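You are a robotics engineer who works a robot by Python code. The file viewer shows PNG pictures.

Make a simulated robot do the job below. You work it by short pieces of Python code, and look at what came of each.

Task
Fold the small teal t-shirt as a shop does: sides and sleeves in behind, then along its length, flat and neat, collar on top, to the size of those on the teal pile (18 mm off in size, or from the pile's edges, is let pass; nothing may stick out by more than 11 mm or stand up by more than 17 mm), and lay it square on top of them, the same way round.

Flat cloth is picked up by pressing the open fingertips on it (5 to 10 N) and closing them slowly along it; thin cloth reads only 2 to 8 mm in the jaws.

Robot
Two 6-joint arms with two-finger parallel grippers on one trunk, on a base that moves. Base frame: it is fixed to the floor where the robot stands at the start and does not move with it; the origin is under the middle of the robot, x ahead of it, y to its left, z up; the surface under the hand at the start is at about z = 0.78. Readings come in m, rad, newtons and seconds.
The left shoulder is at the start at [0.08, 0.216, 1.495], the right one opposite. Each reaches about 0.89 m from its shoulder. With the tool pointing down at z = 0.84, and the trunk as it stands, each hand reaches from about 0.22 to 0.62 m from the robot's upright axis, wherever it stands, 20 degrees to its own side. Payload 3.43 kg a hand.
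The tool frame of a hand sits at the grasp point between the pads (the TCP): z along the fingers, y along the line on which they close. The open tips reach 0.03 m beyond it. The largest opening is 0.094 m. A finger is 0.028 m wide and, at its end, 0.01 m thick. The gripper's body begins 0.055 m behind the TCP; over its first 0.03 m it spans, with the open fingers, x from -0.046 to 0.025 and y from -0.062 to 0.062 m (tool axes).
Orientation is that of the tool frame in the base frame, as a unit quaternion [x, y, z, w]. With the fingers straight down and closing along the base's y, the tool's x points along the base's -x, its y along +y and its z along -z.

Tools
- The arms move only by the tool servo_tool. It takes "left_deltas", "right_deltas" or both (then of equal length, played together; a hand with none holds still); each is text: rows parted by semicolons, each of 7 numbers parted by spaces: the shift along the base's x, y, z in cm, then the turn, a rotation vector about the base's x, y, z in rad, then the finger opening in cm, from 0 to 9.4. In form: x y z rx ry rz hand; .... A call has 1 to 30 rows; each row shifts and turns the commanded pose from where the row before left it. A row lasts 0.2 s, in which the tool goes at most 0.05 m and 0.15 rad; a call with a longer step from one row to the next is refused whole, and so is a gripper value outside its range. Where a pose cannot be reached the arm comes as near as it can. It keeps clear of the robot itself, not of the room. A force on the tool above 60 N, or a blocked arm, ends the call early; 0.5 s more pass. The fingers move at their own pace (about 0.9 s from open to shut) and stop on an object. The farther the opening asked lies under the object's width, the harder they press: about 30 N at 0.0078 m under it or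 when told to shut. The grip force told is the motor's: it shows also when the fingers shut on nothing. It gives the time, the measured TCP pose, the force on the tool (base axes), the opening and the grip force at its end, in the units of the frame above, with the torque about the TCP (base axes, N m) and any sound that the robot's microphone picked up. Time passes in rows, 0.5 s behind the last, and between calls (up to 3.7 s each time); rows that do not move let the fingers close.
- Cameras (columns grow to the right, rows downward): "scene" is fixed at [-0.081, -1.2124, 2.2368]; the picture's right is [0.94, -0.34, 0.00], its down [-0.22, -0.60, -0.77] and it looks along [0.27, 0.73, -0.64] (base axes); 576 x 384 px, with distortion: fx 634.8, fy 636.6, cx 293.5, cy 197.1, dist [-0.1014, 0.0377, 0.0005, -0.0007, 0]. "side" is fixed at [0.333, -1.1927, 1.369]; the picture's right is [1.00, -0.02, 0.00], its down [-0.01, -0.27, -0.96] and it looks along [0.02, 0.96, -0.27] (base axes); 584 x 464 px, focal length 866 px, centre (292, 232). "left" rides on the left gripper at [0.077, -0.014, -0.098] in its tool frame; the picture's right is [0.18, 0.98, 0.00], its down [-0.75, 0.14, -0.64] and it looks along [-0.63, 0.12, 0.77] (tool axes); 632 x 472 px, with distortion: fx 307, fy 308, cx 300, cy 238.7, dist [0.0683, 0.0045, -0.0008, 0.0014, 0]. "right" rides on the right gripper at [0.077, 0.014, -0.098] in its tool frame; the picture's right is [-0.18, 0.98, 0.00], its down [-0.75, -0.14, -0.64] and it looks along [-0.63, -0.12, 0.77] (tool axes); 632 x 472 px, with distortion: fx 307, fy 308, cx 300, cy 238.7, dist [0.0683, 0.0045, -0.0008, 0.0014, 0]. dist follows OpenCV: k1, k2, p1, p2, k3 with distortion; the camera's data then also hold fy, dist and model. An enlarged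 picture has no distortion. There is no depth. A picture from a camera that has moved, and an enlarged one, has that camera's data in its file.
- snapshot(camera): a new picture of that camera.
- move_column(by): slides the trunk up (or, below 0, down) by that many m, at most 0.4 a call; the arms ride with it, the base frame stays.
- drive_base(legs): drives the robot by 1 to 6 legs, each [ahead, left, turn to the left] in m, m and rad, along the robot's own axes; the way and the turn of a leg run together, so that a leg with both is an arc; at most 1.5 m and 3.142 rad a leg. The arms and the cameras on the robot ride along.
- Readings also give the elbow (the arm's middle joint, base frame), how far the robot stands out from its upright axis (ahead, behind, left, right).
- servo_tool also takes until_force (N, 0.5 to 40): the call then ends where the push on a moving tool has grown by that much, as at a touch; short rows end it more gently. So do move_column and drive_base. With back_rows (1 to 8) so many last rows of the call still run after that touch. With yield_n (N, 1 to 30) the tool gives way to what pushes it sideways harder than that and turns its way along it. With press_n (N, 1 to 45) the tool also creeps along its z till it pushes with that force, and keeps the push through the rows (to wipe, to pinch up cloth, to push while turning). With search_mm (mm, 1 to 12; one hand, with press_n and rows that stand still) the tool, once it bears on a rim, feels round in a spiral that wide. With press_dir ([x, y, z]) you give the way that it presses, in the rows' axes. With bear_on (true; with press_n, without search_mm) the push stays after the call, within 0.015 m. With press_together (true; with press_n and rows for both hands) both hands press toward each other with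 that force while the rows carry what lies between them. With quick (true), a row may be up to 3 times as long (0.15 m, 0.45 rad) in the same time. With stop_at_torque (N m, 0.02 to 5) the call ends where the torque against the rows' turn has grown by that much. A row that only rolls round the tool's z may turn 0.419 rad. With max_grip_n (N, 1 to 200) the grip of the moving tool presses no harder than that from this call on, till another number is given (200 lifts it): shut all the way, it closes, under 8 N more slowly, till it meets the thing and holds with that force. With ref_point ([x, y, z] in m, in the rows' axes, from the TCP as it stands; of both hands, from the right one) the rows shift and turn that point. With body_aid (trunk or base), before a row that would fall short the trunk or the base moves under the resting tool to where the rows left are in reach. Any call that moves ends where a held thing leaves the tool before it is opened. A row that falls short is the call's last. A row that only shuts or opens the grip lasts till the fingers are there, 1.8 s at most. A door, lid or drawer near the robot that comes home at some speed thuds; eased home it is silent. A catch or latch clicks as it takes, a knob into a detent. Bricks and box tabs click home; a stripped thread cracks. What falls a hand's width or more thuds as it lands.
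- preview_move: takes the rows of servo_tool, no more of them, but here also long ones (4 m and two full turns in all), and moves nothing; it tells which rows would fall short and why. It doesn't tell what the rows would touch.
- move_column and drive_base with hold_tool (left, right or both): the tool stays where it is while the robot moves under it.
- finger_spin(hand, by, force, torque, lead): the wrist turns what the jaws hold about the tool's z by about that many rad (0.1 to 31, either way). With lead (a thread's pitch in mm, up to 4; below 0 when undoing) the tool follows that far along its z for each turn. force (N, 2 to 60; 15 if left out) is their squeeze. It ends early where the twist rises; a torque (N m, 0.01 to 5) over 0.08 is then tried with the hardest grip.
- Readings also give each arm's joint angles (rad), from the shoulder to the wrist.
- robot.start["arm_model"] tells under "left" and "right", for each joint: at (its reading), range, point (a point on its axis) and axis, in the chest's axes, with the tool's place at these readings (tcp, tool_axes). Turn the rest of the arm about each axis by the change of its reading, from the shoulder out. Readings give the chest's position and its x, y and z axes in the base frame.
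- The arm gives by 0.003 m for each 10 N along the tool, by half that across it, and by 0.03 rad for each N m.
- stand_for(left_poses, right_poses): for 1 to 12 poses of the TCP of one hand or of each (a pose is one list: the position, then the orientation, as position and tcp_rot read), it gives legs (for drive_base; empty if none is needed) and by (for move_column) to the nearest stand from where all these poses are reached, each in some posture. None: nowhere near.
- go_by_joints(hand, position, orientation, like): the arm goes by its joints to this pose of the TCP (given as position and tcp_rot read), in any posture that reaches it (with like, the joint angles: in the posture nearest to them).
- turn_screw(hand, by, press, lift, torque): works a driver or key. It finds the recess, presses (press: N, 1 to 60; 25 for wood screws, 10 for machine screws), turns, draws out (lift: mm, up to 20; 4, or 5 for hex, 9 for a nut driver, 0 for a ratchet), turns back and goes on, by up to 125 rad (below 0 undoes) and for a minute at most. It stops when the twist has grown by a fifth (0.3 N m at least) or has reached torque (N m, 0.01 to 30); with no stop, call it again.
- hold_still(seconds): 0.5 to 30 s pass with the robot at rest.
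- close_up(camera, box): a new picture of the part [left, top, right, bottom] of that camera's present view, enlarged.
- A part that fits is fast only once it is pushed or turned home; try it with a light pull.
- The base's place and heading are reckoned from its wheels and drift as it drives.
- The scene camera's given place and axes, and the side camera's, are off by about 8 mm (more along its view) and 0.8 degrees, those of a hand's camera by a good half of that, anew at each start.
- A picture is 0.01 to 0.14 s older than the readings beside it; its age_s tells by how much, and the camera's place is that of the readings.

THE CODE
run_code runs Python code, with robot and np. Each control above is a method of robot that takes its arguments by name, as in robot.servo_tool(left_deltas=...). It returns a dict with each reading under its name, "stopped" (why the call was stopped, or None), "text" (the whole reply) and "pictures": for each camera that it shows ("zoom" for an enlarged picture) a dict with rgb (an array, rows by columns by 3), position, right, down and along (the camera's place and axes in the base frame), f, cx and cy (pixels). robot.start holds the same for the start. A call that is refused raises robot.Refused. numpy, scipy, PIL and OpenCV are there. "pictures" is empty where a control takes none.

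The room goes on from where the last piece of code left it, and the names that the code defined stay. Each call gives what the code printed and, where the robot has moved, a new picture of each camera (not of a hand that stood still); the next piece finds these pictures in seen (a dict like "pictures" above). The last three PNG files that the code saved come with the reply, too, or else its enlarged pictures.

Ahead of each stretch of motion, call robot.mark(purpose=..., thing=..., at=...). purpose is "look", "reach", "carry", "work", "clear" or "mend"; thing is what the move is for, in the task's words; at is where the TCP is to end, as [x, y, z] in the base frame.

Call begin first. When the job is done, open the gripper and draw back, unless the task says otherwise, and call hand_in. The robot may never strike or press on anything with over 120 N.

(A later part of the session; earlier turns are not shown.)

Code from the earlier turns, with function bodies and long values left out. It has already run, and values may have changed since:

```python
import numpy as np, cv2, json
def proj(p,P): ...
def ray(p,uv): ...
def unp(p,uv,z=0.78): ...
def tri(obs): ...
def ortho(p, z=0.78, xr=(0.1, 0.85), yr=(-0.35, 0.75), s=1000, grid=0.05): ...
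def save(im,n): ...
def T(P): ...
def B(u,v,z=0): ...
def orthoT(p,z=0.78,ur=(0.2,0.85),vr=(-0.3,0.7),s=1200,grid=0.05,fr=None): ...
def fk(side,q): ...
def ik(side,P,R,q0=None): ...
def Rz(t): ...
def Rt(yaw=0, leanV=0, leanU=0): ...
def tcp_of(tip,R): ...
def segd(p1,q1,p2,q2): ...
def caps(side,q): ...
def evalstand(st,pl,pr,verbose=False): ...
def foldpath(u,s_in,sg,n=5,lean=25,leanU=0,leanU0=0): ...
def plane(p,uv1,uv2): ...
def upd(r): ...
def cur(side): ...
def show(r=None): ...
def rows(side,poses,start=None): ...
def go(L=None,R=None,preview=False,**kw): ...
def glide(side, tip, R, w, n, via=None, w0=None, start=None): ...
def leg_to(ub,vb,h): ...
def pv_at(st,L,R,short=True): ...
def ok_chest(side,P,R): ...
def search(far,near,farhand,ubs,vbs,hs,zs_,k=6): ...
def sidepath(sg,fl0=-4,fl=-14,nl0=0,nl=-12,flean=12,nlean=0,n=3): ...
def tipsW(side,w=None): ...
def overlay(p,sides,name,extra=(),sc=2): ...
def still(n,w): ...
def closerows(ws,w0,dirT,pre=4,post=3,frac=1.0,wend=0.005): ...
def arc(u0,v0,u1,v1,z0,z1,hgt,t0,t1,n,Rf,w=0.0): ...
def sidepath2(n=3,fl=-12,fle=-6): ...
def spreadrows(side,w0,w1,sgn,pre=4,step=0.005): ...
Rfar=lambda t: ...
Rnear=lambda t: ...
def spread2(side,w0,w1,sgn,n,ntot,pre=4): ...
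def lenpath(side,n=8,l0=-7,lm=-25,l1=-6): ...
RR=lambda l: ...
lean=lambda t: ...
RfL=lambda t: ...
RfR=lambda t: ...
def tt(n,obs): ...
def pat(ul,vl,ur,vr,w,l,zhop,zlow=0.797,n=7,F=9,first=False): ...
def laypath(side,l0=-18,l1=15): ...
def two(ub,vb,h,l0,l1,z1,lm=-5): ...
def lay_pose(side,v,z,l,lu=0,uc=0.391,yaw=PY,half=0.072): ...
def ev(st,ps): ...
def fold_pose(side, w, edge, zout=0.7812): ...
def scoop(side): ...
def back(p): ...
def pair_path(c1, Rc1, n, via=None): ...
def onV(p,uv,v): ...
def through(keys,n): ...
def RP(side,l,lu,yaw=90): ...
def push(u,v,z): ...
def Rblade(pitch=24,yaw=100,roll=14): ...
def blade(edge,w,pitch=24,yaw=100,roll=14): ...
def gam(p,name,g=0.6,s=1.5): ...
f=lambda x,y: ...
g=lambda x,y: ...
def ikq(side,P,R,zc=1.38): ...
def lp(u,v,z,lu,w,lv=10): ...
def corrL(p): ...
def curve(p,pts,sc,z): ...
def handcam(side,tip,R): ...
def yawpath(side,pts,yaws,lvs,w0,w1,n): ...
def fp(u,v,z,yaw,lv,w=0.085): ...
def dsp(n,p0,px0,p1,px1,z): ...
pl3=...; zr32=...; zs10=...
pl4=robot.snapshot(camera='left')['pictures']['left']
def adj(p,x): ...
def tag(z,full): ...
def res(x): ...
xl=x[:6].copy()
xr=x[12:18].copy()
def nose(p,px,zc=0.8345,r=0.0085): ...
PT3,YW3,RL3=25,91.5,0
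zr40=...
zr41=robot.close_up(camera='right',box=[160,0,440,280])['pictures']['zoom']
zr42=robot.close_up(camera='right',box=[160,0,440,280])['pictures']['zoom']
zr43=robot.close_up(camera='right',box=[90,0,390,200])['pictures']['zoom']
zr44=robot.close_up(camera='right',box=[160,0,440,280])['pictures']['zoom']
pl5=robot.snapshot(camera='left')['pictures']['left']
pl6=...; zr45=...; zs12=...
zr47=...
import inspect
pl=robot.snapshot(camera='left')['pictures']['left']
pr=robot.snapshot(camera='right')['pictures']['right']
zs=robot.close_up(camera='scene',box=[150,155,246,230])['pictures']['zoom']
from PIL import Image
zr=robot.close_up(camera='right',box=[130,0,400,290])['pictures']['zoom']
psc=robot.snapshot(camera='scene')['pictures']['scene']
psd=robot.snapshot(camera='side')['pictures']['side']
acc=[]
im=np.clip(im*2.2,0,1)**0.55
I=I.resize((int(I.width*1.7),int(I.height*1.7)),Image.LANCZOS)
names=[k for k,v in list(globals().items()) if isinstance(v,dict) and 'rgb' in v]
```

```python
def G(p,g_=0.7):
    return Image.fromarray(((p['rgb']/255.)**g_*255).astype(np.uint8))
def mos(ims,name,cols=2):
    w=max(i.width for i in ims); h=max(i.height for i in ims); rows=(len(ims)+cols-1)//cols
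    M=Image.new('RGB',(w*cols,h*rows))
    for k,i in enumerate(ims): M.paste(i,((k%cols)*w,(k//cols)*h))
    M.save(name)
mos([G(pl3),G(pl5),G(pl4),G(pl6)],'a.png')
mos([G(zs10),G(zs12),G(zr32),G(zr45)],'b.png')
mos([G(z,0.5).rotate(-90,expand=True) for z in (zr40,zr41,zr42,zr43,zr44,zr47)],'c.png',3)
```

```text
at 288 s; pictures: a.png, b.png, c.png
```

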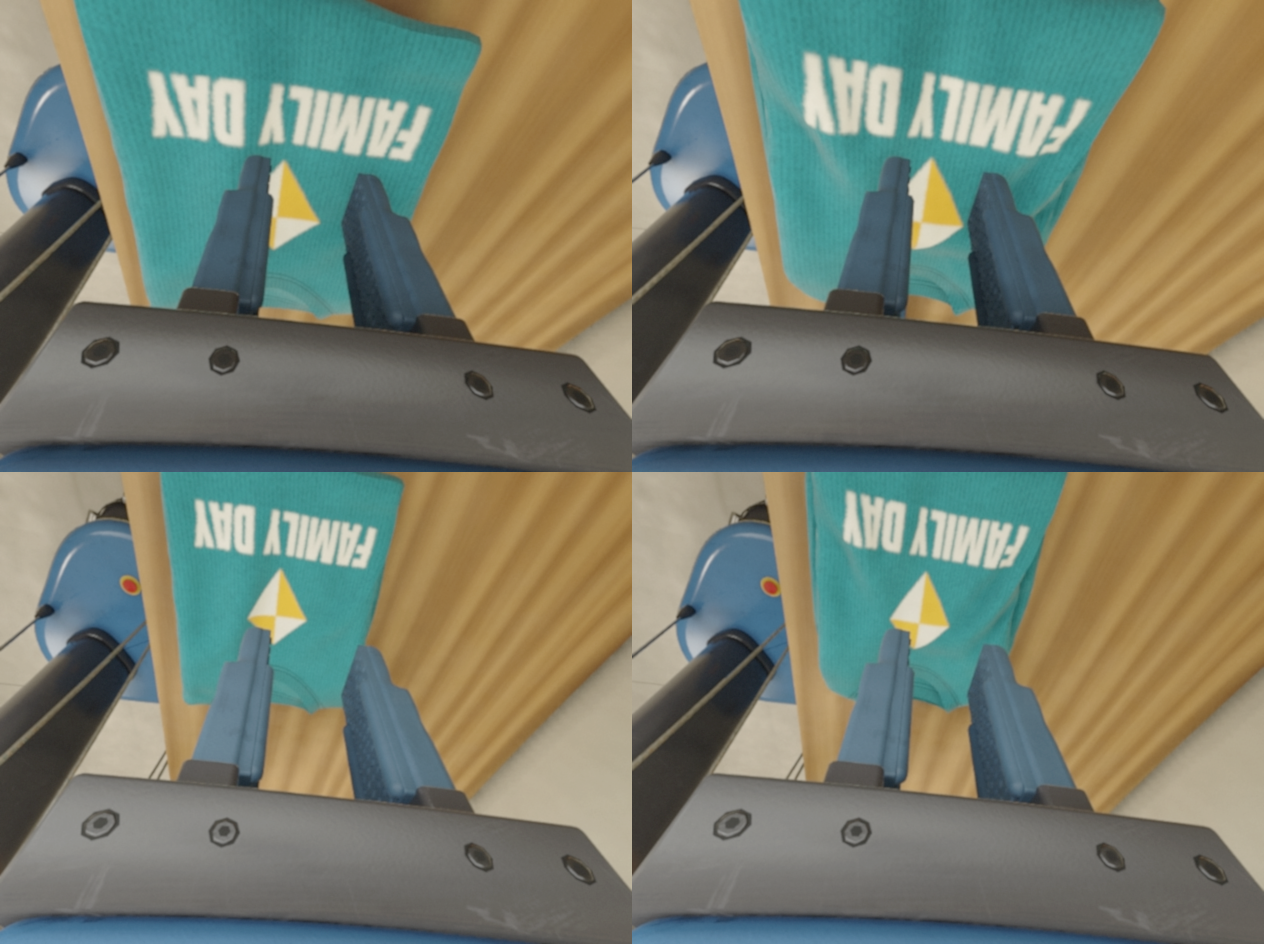

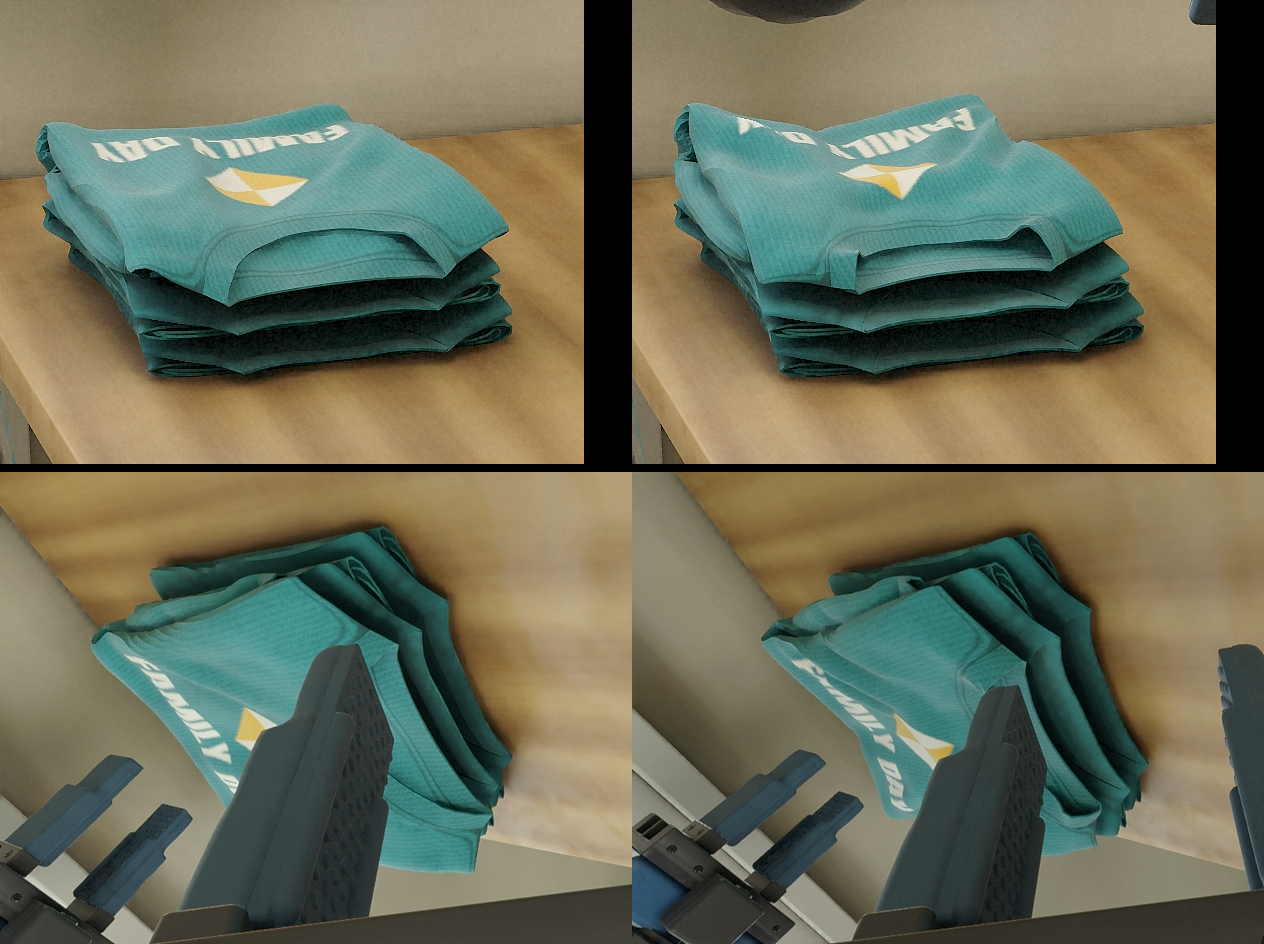

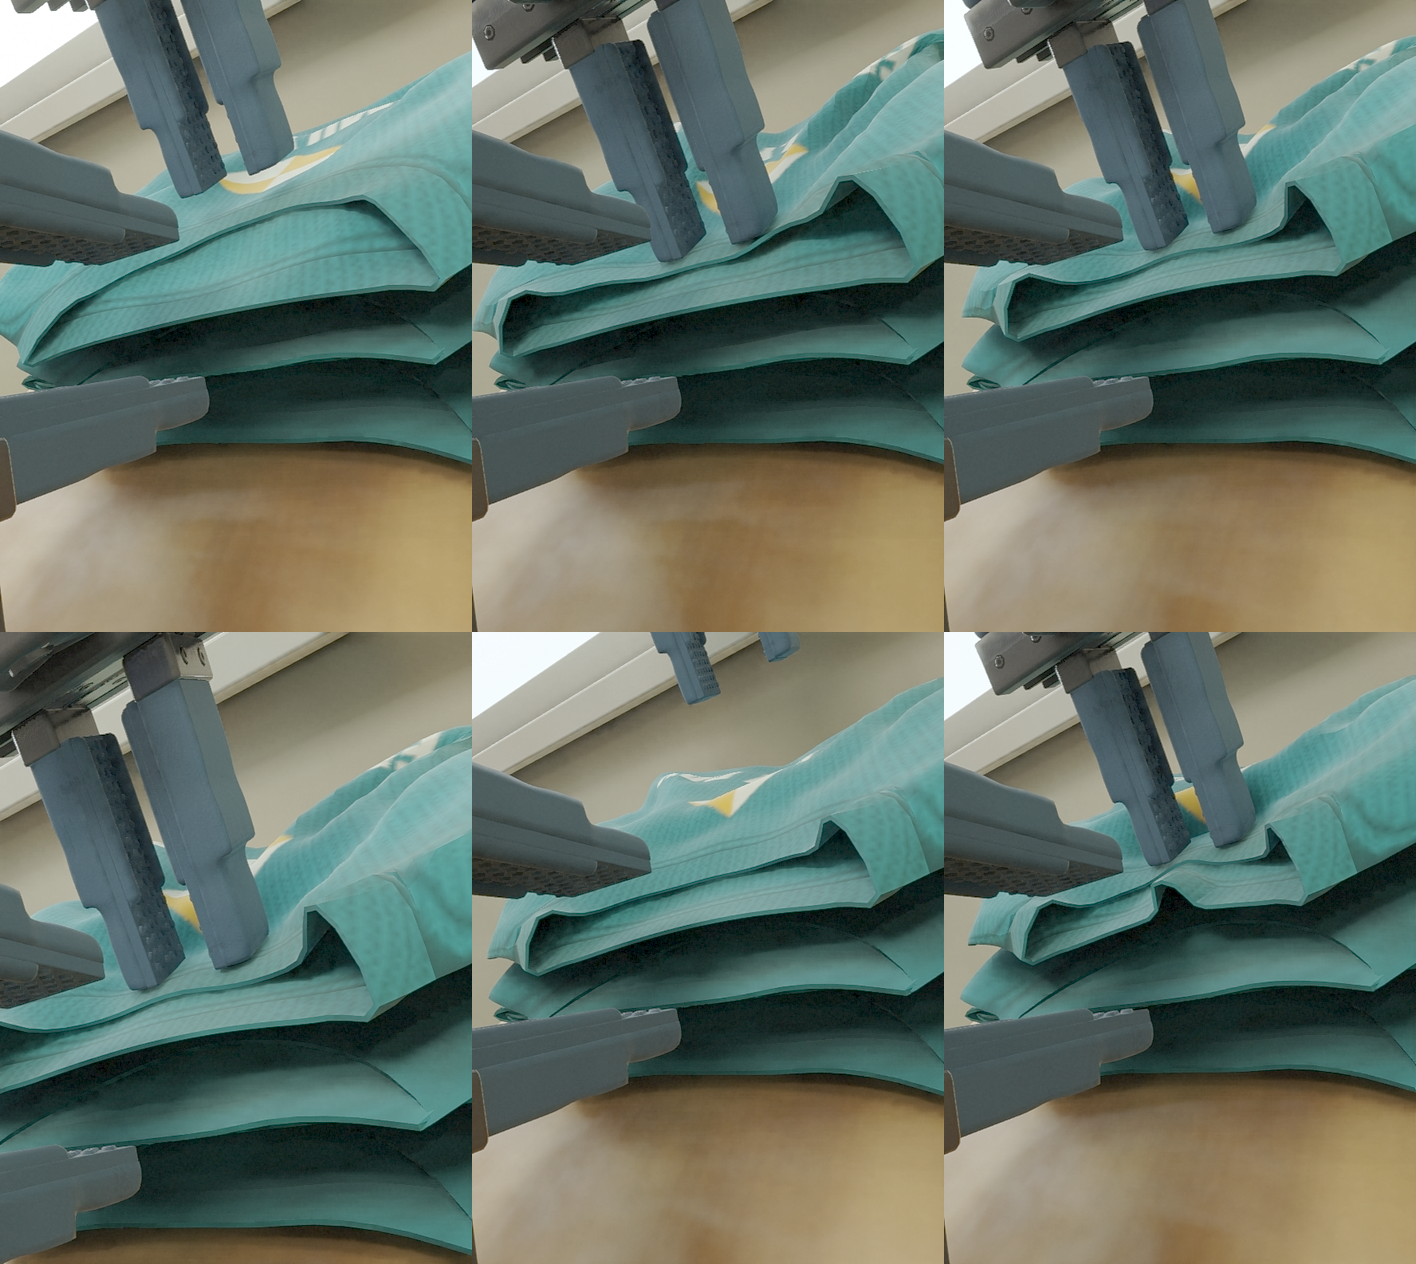

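```python
robot.mark(purpose='mend',thing='small teal t-shirt',at=list(B(0.385,0.525,0.935)))
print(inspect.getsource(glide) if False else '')
R0=Rt(-90,0,0)
Lr=glide('left',np.array([0.385,0.525,0.905]),R0,0.03,7,via=[np.array([0.3813,0.405,0.875])],w0=0.016)
r=go(Lr,None,preview=True); print(r['text'][:200])
for p in Lr: print(np.round(p[0],3),round(p[2],3))
```

```text
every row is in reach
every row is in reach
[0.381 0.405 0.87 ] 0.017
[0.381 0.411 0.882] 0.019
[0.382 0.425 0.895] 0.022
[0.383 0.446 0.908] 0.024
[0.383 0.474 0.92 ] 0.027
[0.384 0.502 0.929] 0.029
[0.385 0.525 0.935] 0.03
at 288 s; pictures: scene, side
```

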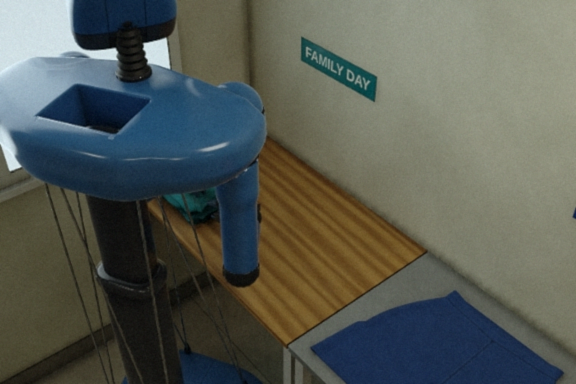

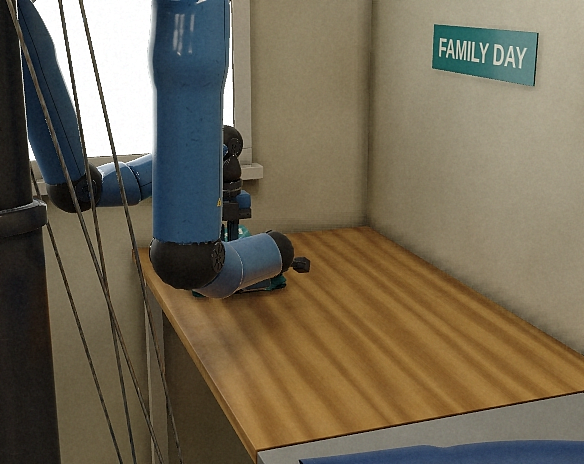

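```python
Lr=[(tcp_of(np.array(p),R0),R0,w) for p,w in [((0.3813,0.4033,0.842),0.016),((0.3813,0.404,0.860),0.016),((0.3815,0.411,0.880),0.02),((0.382,0.432,0.895),0.024),((0.383,0.462,0.902),0.028),((0.384,0.492,0.905),0.032),((0.385,0.515,0.905),0.034),((0.385,0.525,0.905),0.034)]]
es=[(0.376,0.303,0.8155,0.036),(0.378,0.297,0.821,0.034),(0.385,0.291,0.832,0.030),(0.398,0.288,0.846,0.024),(0.414,0.289,0.859,0.018),(0.429,0.292,0.868,0.010),(0.440,0.296,0.873,0.004),(0.445,0.298,0.875,0.0)]
Rr=[blade(np.array(e[:3]),e[3],PT3,YW3,RL3)+(e[3],) for e in es]
r=go(Lr,Rr,preview=True); print(r['text'][:200])
if r['text'].count('every row')>=1 and 'short' not in r['text']:
    r=go(Lr,Rr); show(r)
    pl7=robot.snapshot(camera='left')['pictures']['left']; pr7=robot.snapshot(camera='right')['pictures']['right']
    zr50=robot.close_up(camera='right',box=[150,0,430,300])['pictures']['zoom']
    zc12=robot.close_up(camera='scene',box=[150,155,246,230])['pictures']['zoom']
    gam(pl7,'a.png',0.8,1.5); gam(zr50,'b.png',0.7,1.5); gam(zc12,'c.png',0.7,1.5)
```

```text
every row is in reach
every row is in reach
stopped: None
left tip [0.3851 0.526  0.9045] z [ 0.001 -0.002 -1.   ] y [ 1.    -0.004  0.001] F [-1.5 -0.6 -0.3] w 0.0352 g 0.1
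right tip [0.4455 0.2983 0.8746] z [-0.025  0.908 -0.418] y [ 0.013 -0.418 -0.908] F [ 2.  -3.2 -0.2] w 0.0 g 24.1
base [0.0181, 0.0496, 0.852] chest [0.019, 0.0534, 1.3804] t 289.7
stopped: None
left tip [0.3851 0.526  0.9045] z [ 0.001 -0.002 -1.   ] y [ 1.    -0.004  0.001] F [-1.5 -0.6 -0.3] w 0.0352 g 0.1
right tip [0.4455 0.2983 0.8746] z [-0.025  0.908 -0.418] y [ 0.013 -0.418 -0.908] F [ 2.  -3.2 -0.2] w 0.0 g 24.1
base [0.0181, 0.0496, 0.852] chest [0.019, 0.0534, 1.3804] t 289.7
a.png (948, 708)
b.png (948, 708)
c.png (864, 576)
at 290 s; pictures: scene, right, left, side, a.png, b.png, c.png
```

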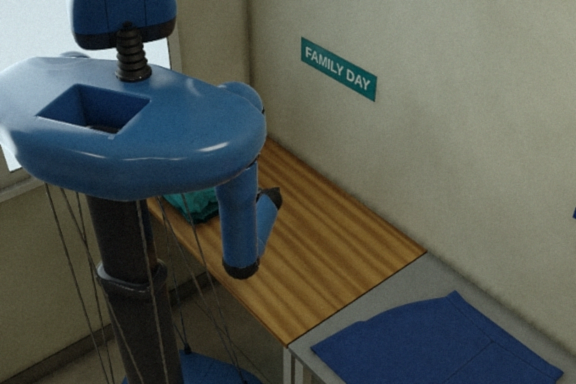

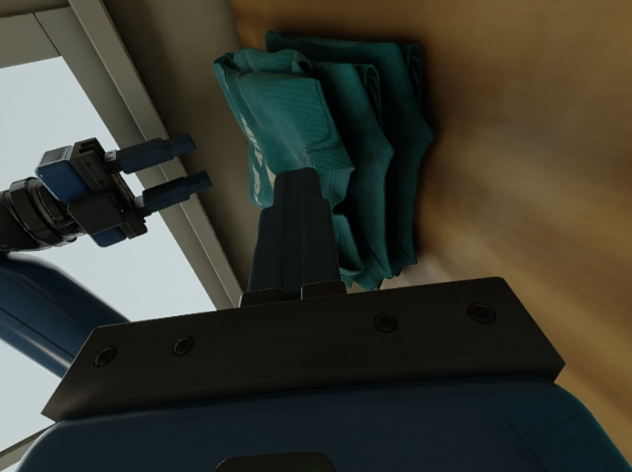

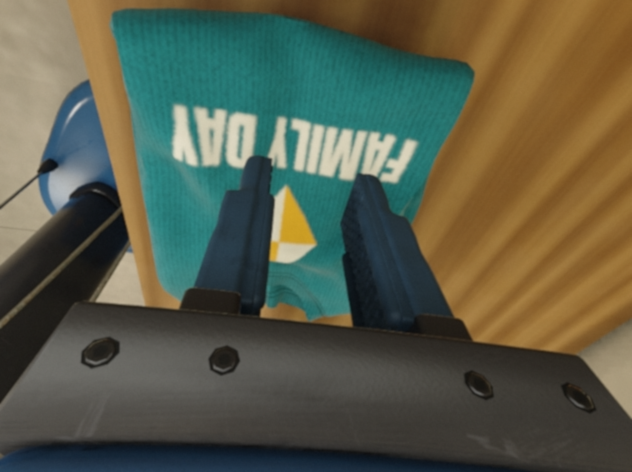

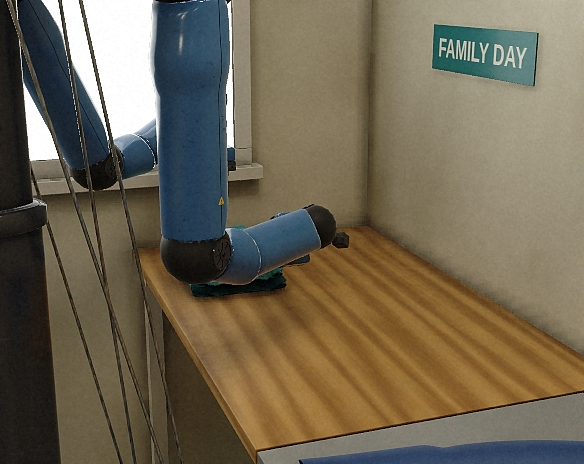

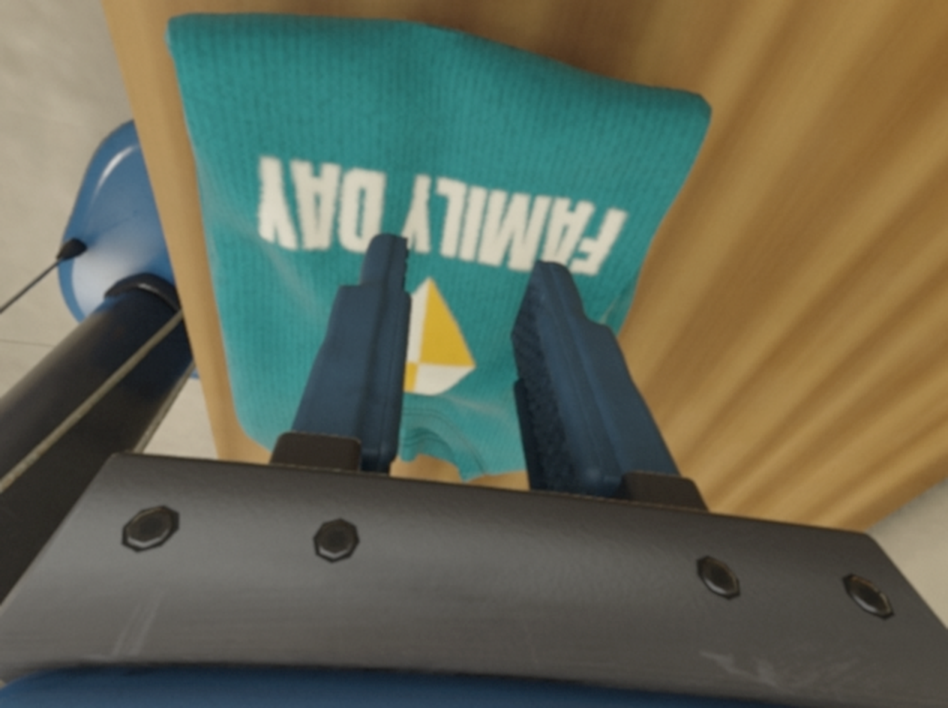

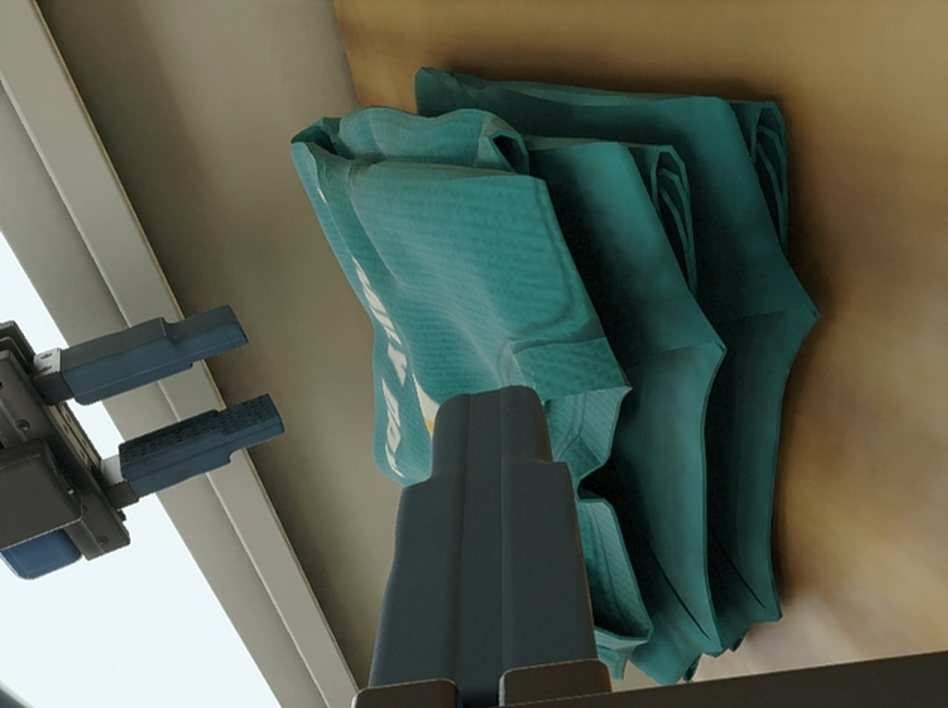

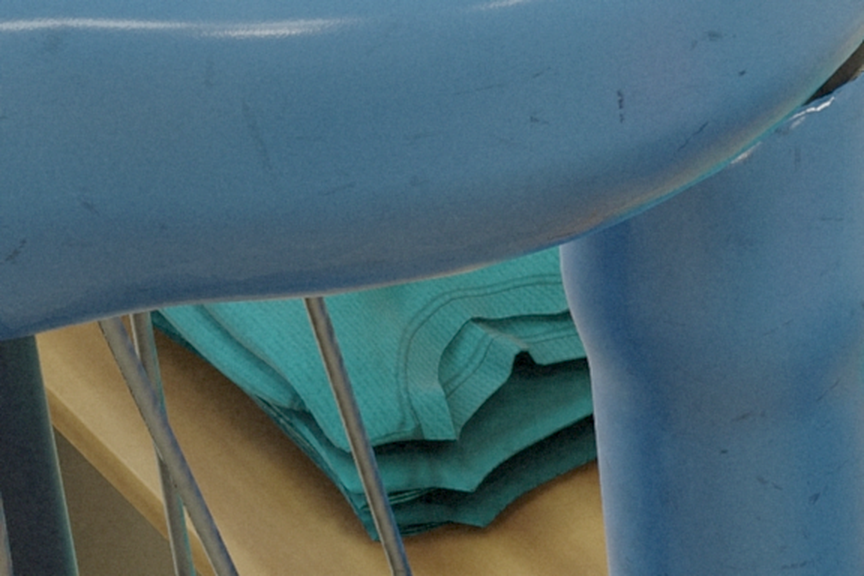

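```python
L7=adj(pl7,xl); R50=adj(tag(zr50,pr7),xr)
tt('far fold corner',[(L7,f(710,102)),(R50,f(295,143))])
tt('far tip',[(L7,f(467,478)),(R50,f(630,388))])
tt('near fold corner',[(L7,f(172,22)),(R50,f(385,478))])
tt('Y end',[(L7,f(260,157)),(R50,f(392,474))])
for n,uv,z in [('far shoulder',(545,180),0.838),('far shoulder',(545,180),0.845),('hem far corner',(527,170),0.826),('hem far top',(490,116),0.838),('pile far tip',(724,347),0.8195),('pile far sh',(628,145),0.8215),('near tip',(650,637),0.829),('far tip',(630,388),0.829),('arch',(580,487),0.838)]:
    print(n,z,np.round(T(unp(R50,f(*uv),z)),4))
for n,uv in [('near corner',(170,22)),('centre',(425,22)),('far corner',(710,100)),('q1',(300,14)),('q3',(580,72))]:
    print(n,[np.round(T(unp(L7,f(*uv),z)),4)[:2].tolist() for z in (0.835,0.845,0.86)])
zl=robot.close_up(camera='left',box=[90,0,500,330])['pictures']['zoom']; gam(zl,'a.png',0.9,1.6)
zr=robot.close_up(camera='right',box=[200,20,390,160])['pictures']['zoom']
G(zr,0.55).rotate(-90,expand=True).resize((755,1011),Image.LANCZOS).save('b.png')
```

```text
far fold corner [0.4624 0.5747 0.8489] [0.0005 0.0005]
far tip [0.4309 0.3256 0.8281] [0.001 0.001]
near fold corner [0.289  0.5634 0.8581] [0.0075 0.0075]
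Y end [0.3099 0.5314 0.8586] [0.0072 0.0072]
far shoulder 0.838 [0.4807 0.3394 0.838 ]
far shoulder 0.845 [0.4849 0.3251 0.845 ]
hem far corner 0.826 [0.4743 0.3741 0.826 ]
hem far top 0.838 [0.4911 0.3648 0.838 ]
pile far tip 0.8195 [0.4475 0.2992 0.8195]
pile far sh 0.8215 [0.4847 0.3304 0.8215]
near tip 0.829 [0.3369 0.3227 0.829 ]
far tip 0.829 [0.4306 0.3242 0.829 ]
arch 0.838 [0.3926 0.3423 0.838 ]
near corner [[0.2856, 0.5631], [0.29, 0.5649], [0.2967, 0.5675]]
centre [[0.3661, 0.5792], [0.3664, 0.5802], [0.3667, 0.5816]]
far corner [[0.4699, 0.5736], [0.4647, 0.5749], [0.4568, 0.5767]]
q1 [[0.3263, 0.5737], [0.3286, 0.5749], [0.332, 0.5767]]
q3 [[0.4212, 0.5748], [0.4185, 0.576], [0.4145, 0.5777]]
a.png (1011, 755)
at 290 s; pictures: a.png, b.png
```

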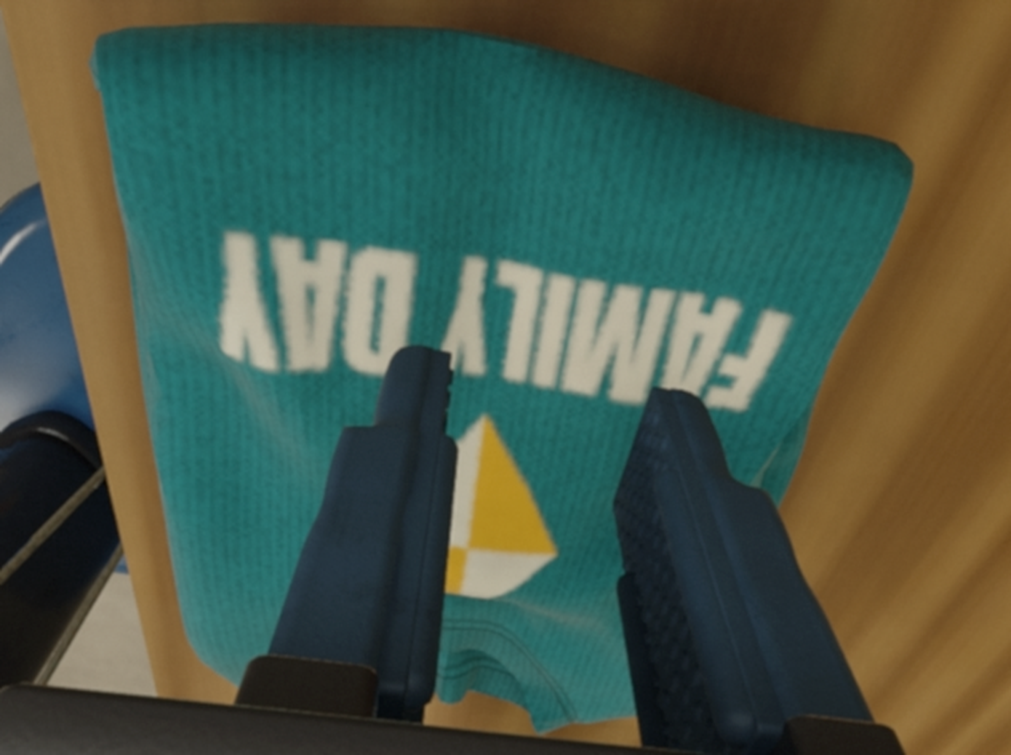

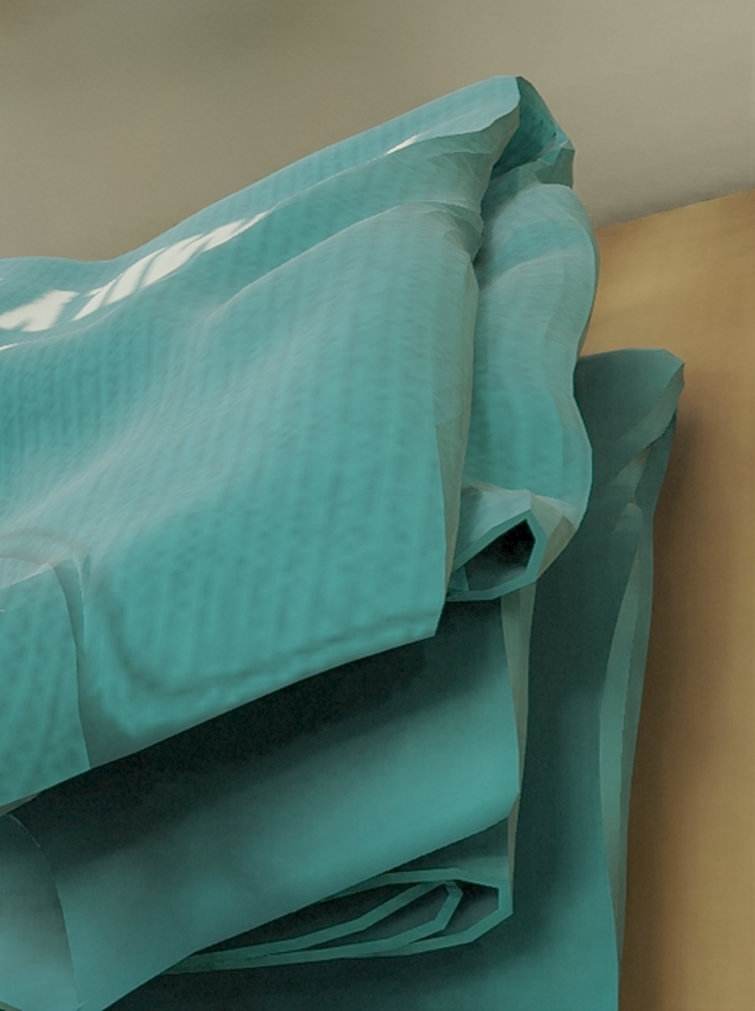

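```python
mos([G(pl3,0.9).resize((948,708)),G(pl4,0.9).resize((948,708))],'a.png')
zr51=robot.close_up(camera='right',box=[225,90,305,220])['pictures']['zoom']
G(zr51,0.6).resize((1264,944),Image.LANCZOS).save('b.png')
print(zr51['f'],zr51['cx'],zr51['cy'])
```

```text
1140.1 445.3 541.2
at 290 s; pictures: a.png, b.png
```

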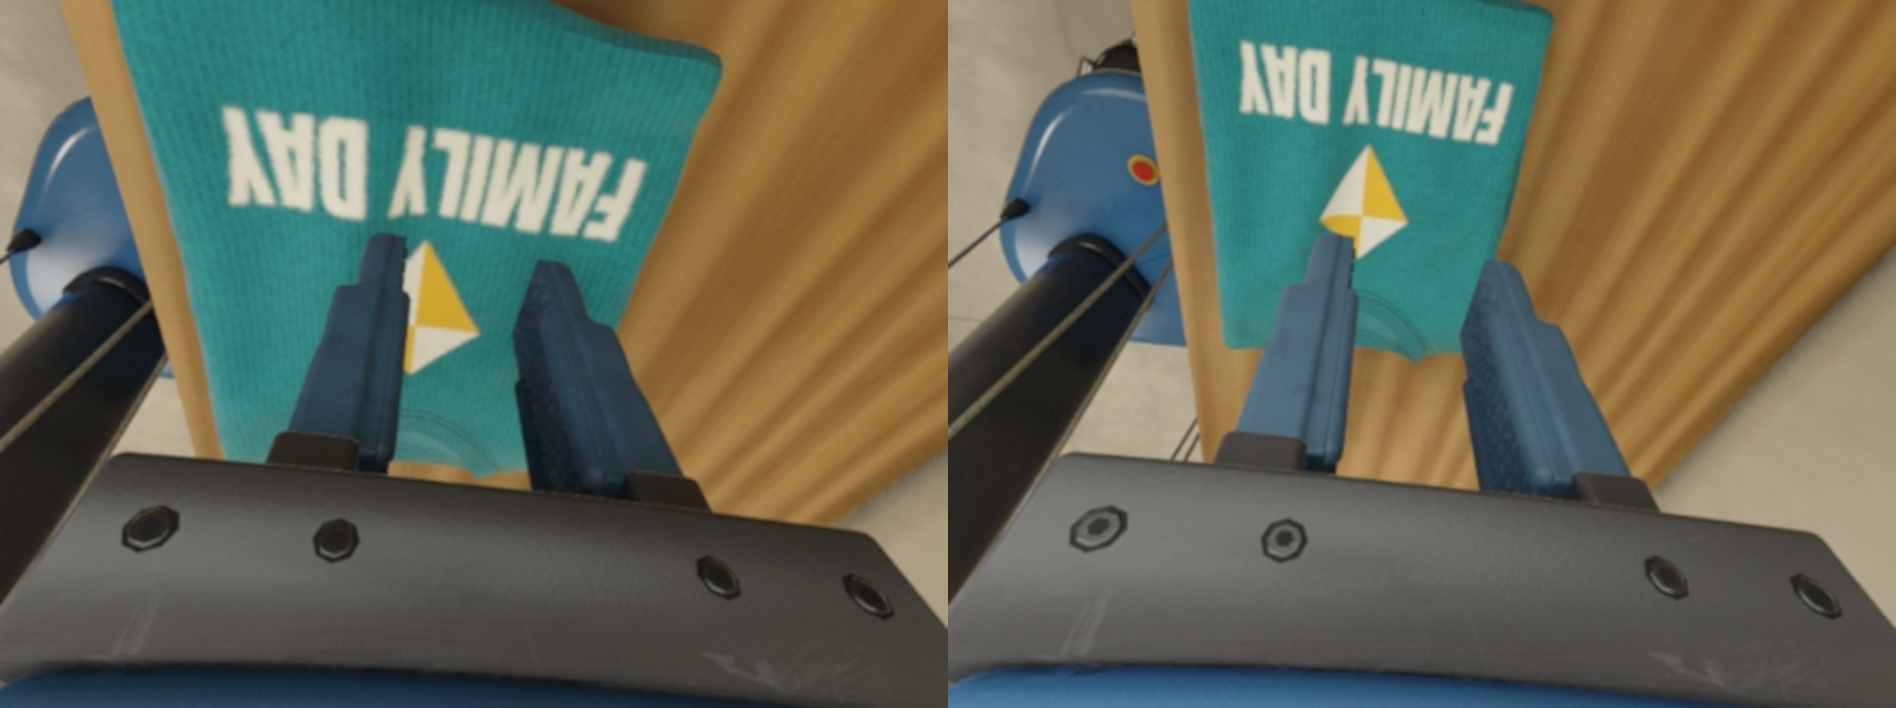

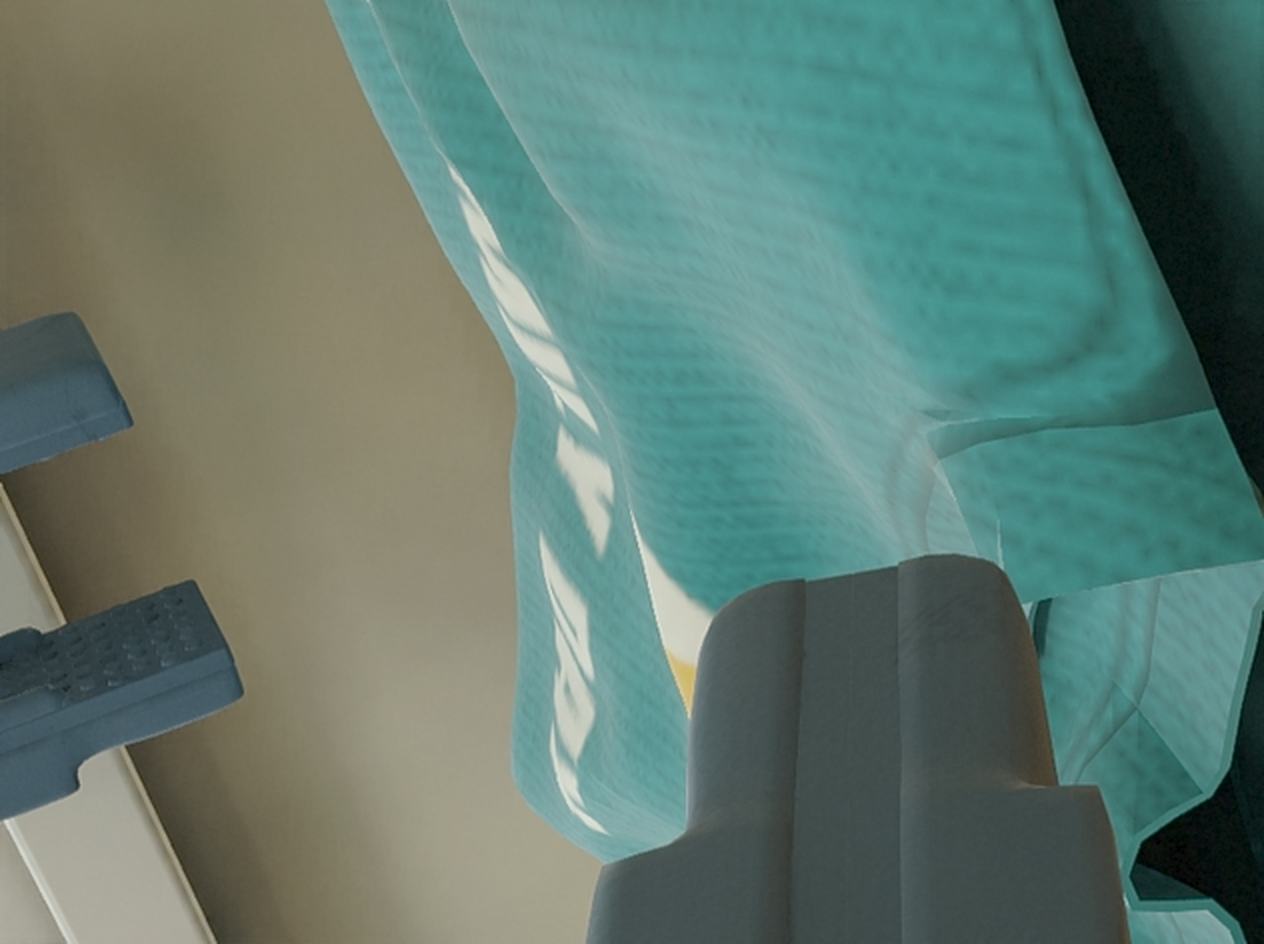

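```python
L3=adj(pl3,xl); L4=adj(pl4,xl); R51=adj(tag(zr51,pr7),xr)
print('before')
for n,a3,a4 in [('Y foot',(223,108),(1240-948,42)),('D foot',(367,124),(1331-948,53)),('F foot',(648,160),(1512-948,83)),('dia tip',(427,240),(1368-948,144)),('dia right',(480,335),(1409-948,221)),('dia ctr',(415,326),(1362-948,215)),('dia top',(410,374),(1360-948,258))]:
    tt(n,[(L3,f(*a3)),(L4,f(*a4))])
print('now')
tt('D foot',[(L7,f(386,173)),(R51,g(542,532))])
tt('F foot',[(L7,f(628,212)),(R51,g(448,163))])
tt('dia right',[(L7,f(476,368)),(R51,g(632,512))])
tt('Y foot',[(L7,f(260,157)),(R51,g(550,740))])
for n,uv in [('dia tip',(428,277)),('dia ctr',(418,365)),('dia right',(476,368)),('Y foot',(260,157)),('D foot',(386,173)),('F foot',(628,212))]:
    print(n,[np.round(T(unp(L7,f(*uv),z)),4)[:2].tolist() for z in (0.835,0.845,0.855)])
```

```text
before
Y foot [0.3095 0.5241 0.8493] [0.0007 0.0007]
D foot [0.3538 0.5301 0.8598] [0.0002 0.0002]
F foot [0.4485 0.5322 0.853 ] [0.0001 0.0001]
dia tip [0.3781 0.4893 0.8465] [0.0006 0.0006]
dia right [0.4094 0.4488 0.8495] [0.0003 0.0003]
dia ctr [0.3796 0.446  0.8446] [0.0001 0.0001]
dia top [0.3817 0.4139 0.842 ] [0.0004 0.0004]
now
D foot [0.3573 0.5346 0.8492] [0.001 0.001]
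F foot [0.4345 0.5335 0.8525] [0.016 0.016]
dia right [0.4041 0.4471 0.8536] [0.0071 0.0071]
Y foot [0.317  0.5359 0.8591] [0.0002 0.0002]
dia tip [[0.3805, 0.4866], [0.38, 0.4924], [0.3794, 0.4982]]
dia ctr [[0.383, 0.4318], [0.3823, 0.4404], [0.3816, 0.4491]]
dia right [[0.4147, 0.435], [0.4123, 0.4435], [0.41, 0.452]]
Y foot [[0.309, 0.5269], [0.3122, 0.5306], [0.3154, 0.5343]]
D foot [[0.3573, 0.5301], [0.3579, 0.5336], [0.3586, 0.5371]]
F foot [[0.4592, 0.5311], [0.4545, 0.5346], [0.4498, 0.5381]]
at 290 s; pictures: none, as the robot has not moved
```

```python
robot.mark(purpose='mend',thing='small teal t-shirt',at=list(B(0.458,0.36,0.855)))
PT4=30
es=[(0.447,0.308,0.875,26),(0.451,0.335,0.874,27.5),(0.455,0.362,0.870,29),(0.457,0.379,0.863,30),(0.458,0.385,0.856,30),(0.458,0.388,0.850,30),(0.458,0.389,0.8465,30)]
Rr=[blade(np.array(e[:3]),0.0,e[3],YW3,0)+(0.0,) for e in es]
Lr=glide('left',np.array([0.450,0.462,0.875]),R0,0.012,7,w0=0.034)
r=go(Lr,Rr,preview=True); print(r['text'][:300])
ok=r['text'].count('every row')>=1 and 'short' not in r['text']
if ok:
    r=go(Lr,Rr); show(r)
    pl8=robot.snapshot(camera='left')['pictures']['left']; pr8=robot.snapshot(camera='right')['pictures']['right']
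    zr52=robot.close_up(camera='right',box=[150,20,430,300])['pictures']['zoom']
    G(zr52,0.65).rotate(-90,expand=True).resize((755,1011),Image.LANCZOS).save('b.png')
```

```text
every row is in reach
every row is in reach
stopped: None
left tip [0.4504 0.4616 0.8743] z [-0.006  0.001 -1.   ] y [ 1.    -0.004 -0.006] F [-0.5 -0.3  1.3] w 0.0112 g 0.0
right tip [0.4581 0.3892 0.847 ] z [-0.019  0.864 -0.504] y [ 0.015 -0.503 -0.864] F [ 1.8 -2.4  0. ] w 0.0 g 23.6
base [0.0181, 0.0496, 0.852] chest [0.0191, 0.0537, 1.3804] t 291.9
stopped: None
left tip [0.4504 0.4616 0.8743] z [-0.006  0.001 -1.   ] y [ 1.    -0.004 -0.006] F [-0.5 -0.3  1.3] w 0.0112 g 0.0
right tip [0.4581 0.3892 0.847 ] z [-0.019  0.864 -0.504] y [ 0.015 -0.503 -0.864] F [ 1.8 -2.4  0. ] w 0.0 g 23.6
base [0.0181, 0.0496, 0.852] chest [0.0191, 0.0537, 1.3804] t 291.9
at 292 s; pictures: scene, right, left, side, b.png
```

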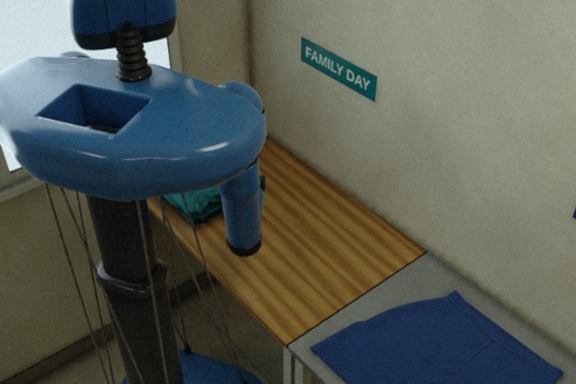

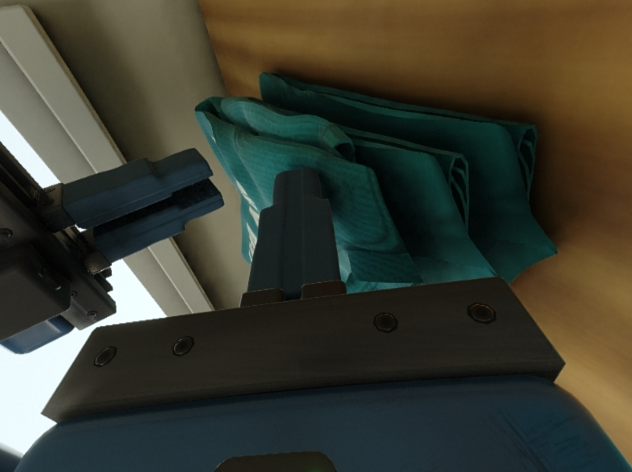

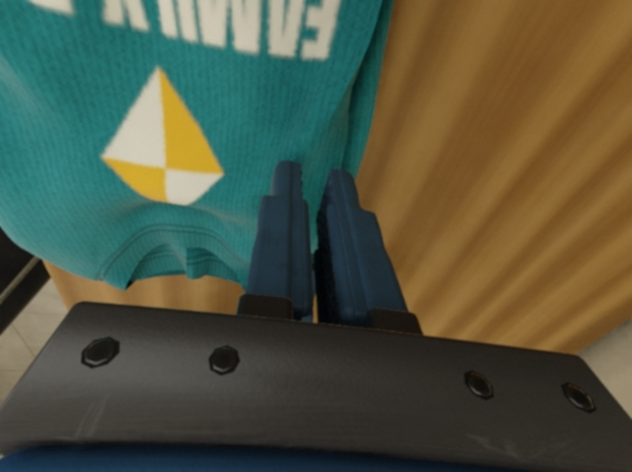

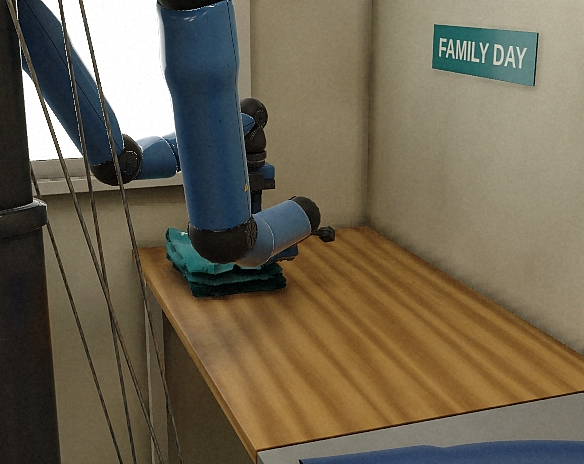

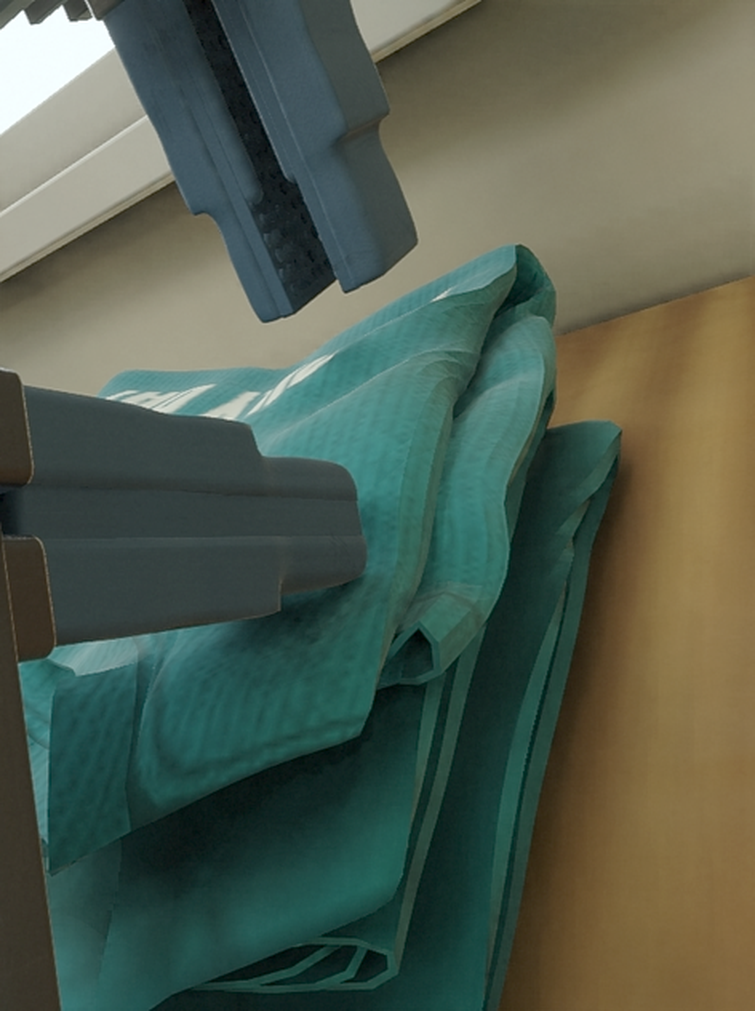

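```python
r=robot.servo_tool(right_deltas='0 0 -0.2 0 0 0 0; 0 0 0 0 0 0 0; 0 0 0 0 0 0 0; 0 0 0 0 0 0 0',press_n=8,press_dir=[0,0,-1],bear_on=True); upd(r); show(r)
pr9=robot.snapshot(camera='right')['pictures']['right']
zr53=robot.close_up(camera='right',box=[150,20,430,300])['pictures']['zoom']
pl9=robot.snapshot(camera='left')['pictures']['left']
gam(zr53,'b.png',0.65,1.5); gam(pl9,'a.png',0.8,1.5)
```

```text
stopped: None
left tip [0.45   0.4615 0.8746] z [-0.003  0.    -1.   ] y [ 1.    -0.004 -0.003] F [-0.5 -0.6  1.1] w 0.0112 g 0.1
right tip [0.4583 0.3896 0.8384] z [-0.018  0.867 -0.499] y [ 0.014 -0.499 -0.867] F [ 0.2 -4.1  5.4] w 0.0 g 23.1
base [0.0181, 0.0496, 0.852] chest [0.0187, 0.0531, 1.3805] t 293.0
b.png (948, 708)
a.png (948, 708)
at 293 s; pictures: scene, right, side, b.png, a.png
```

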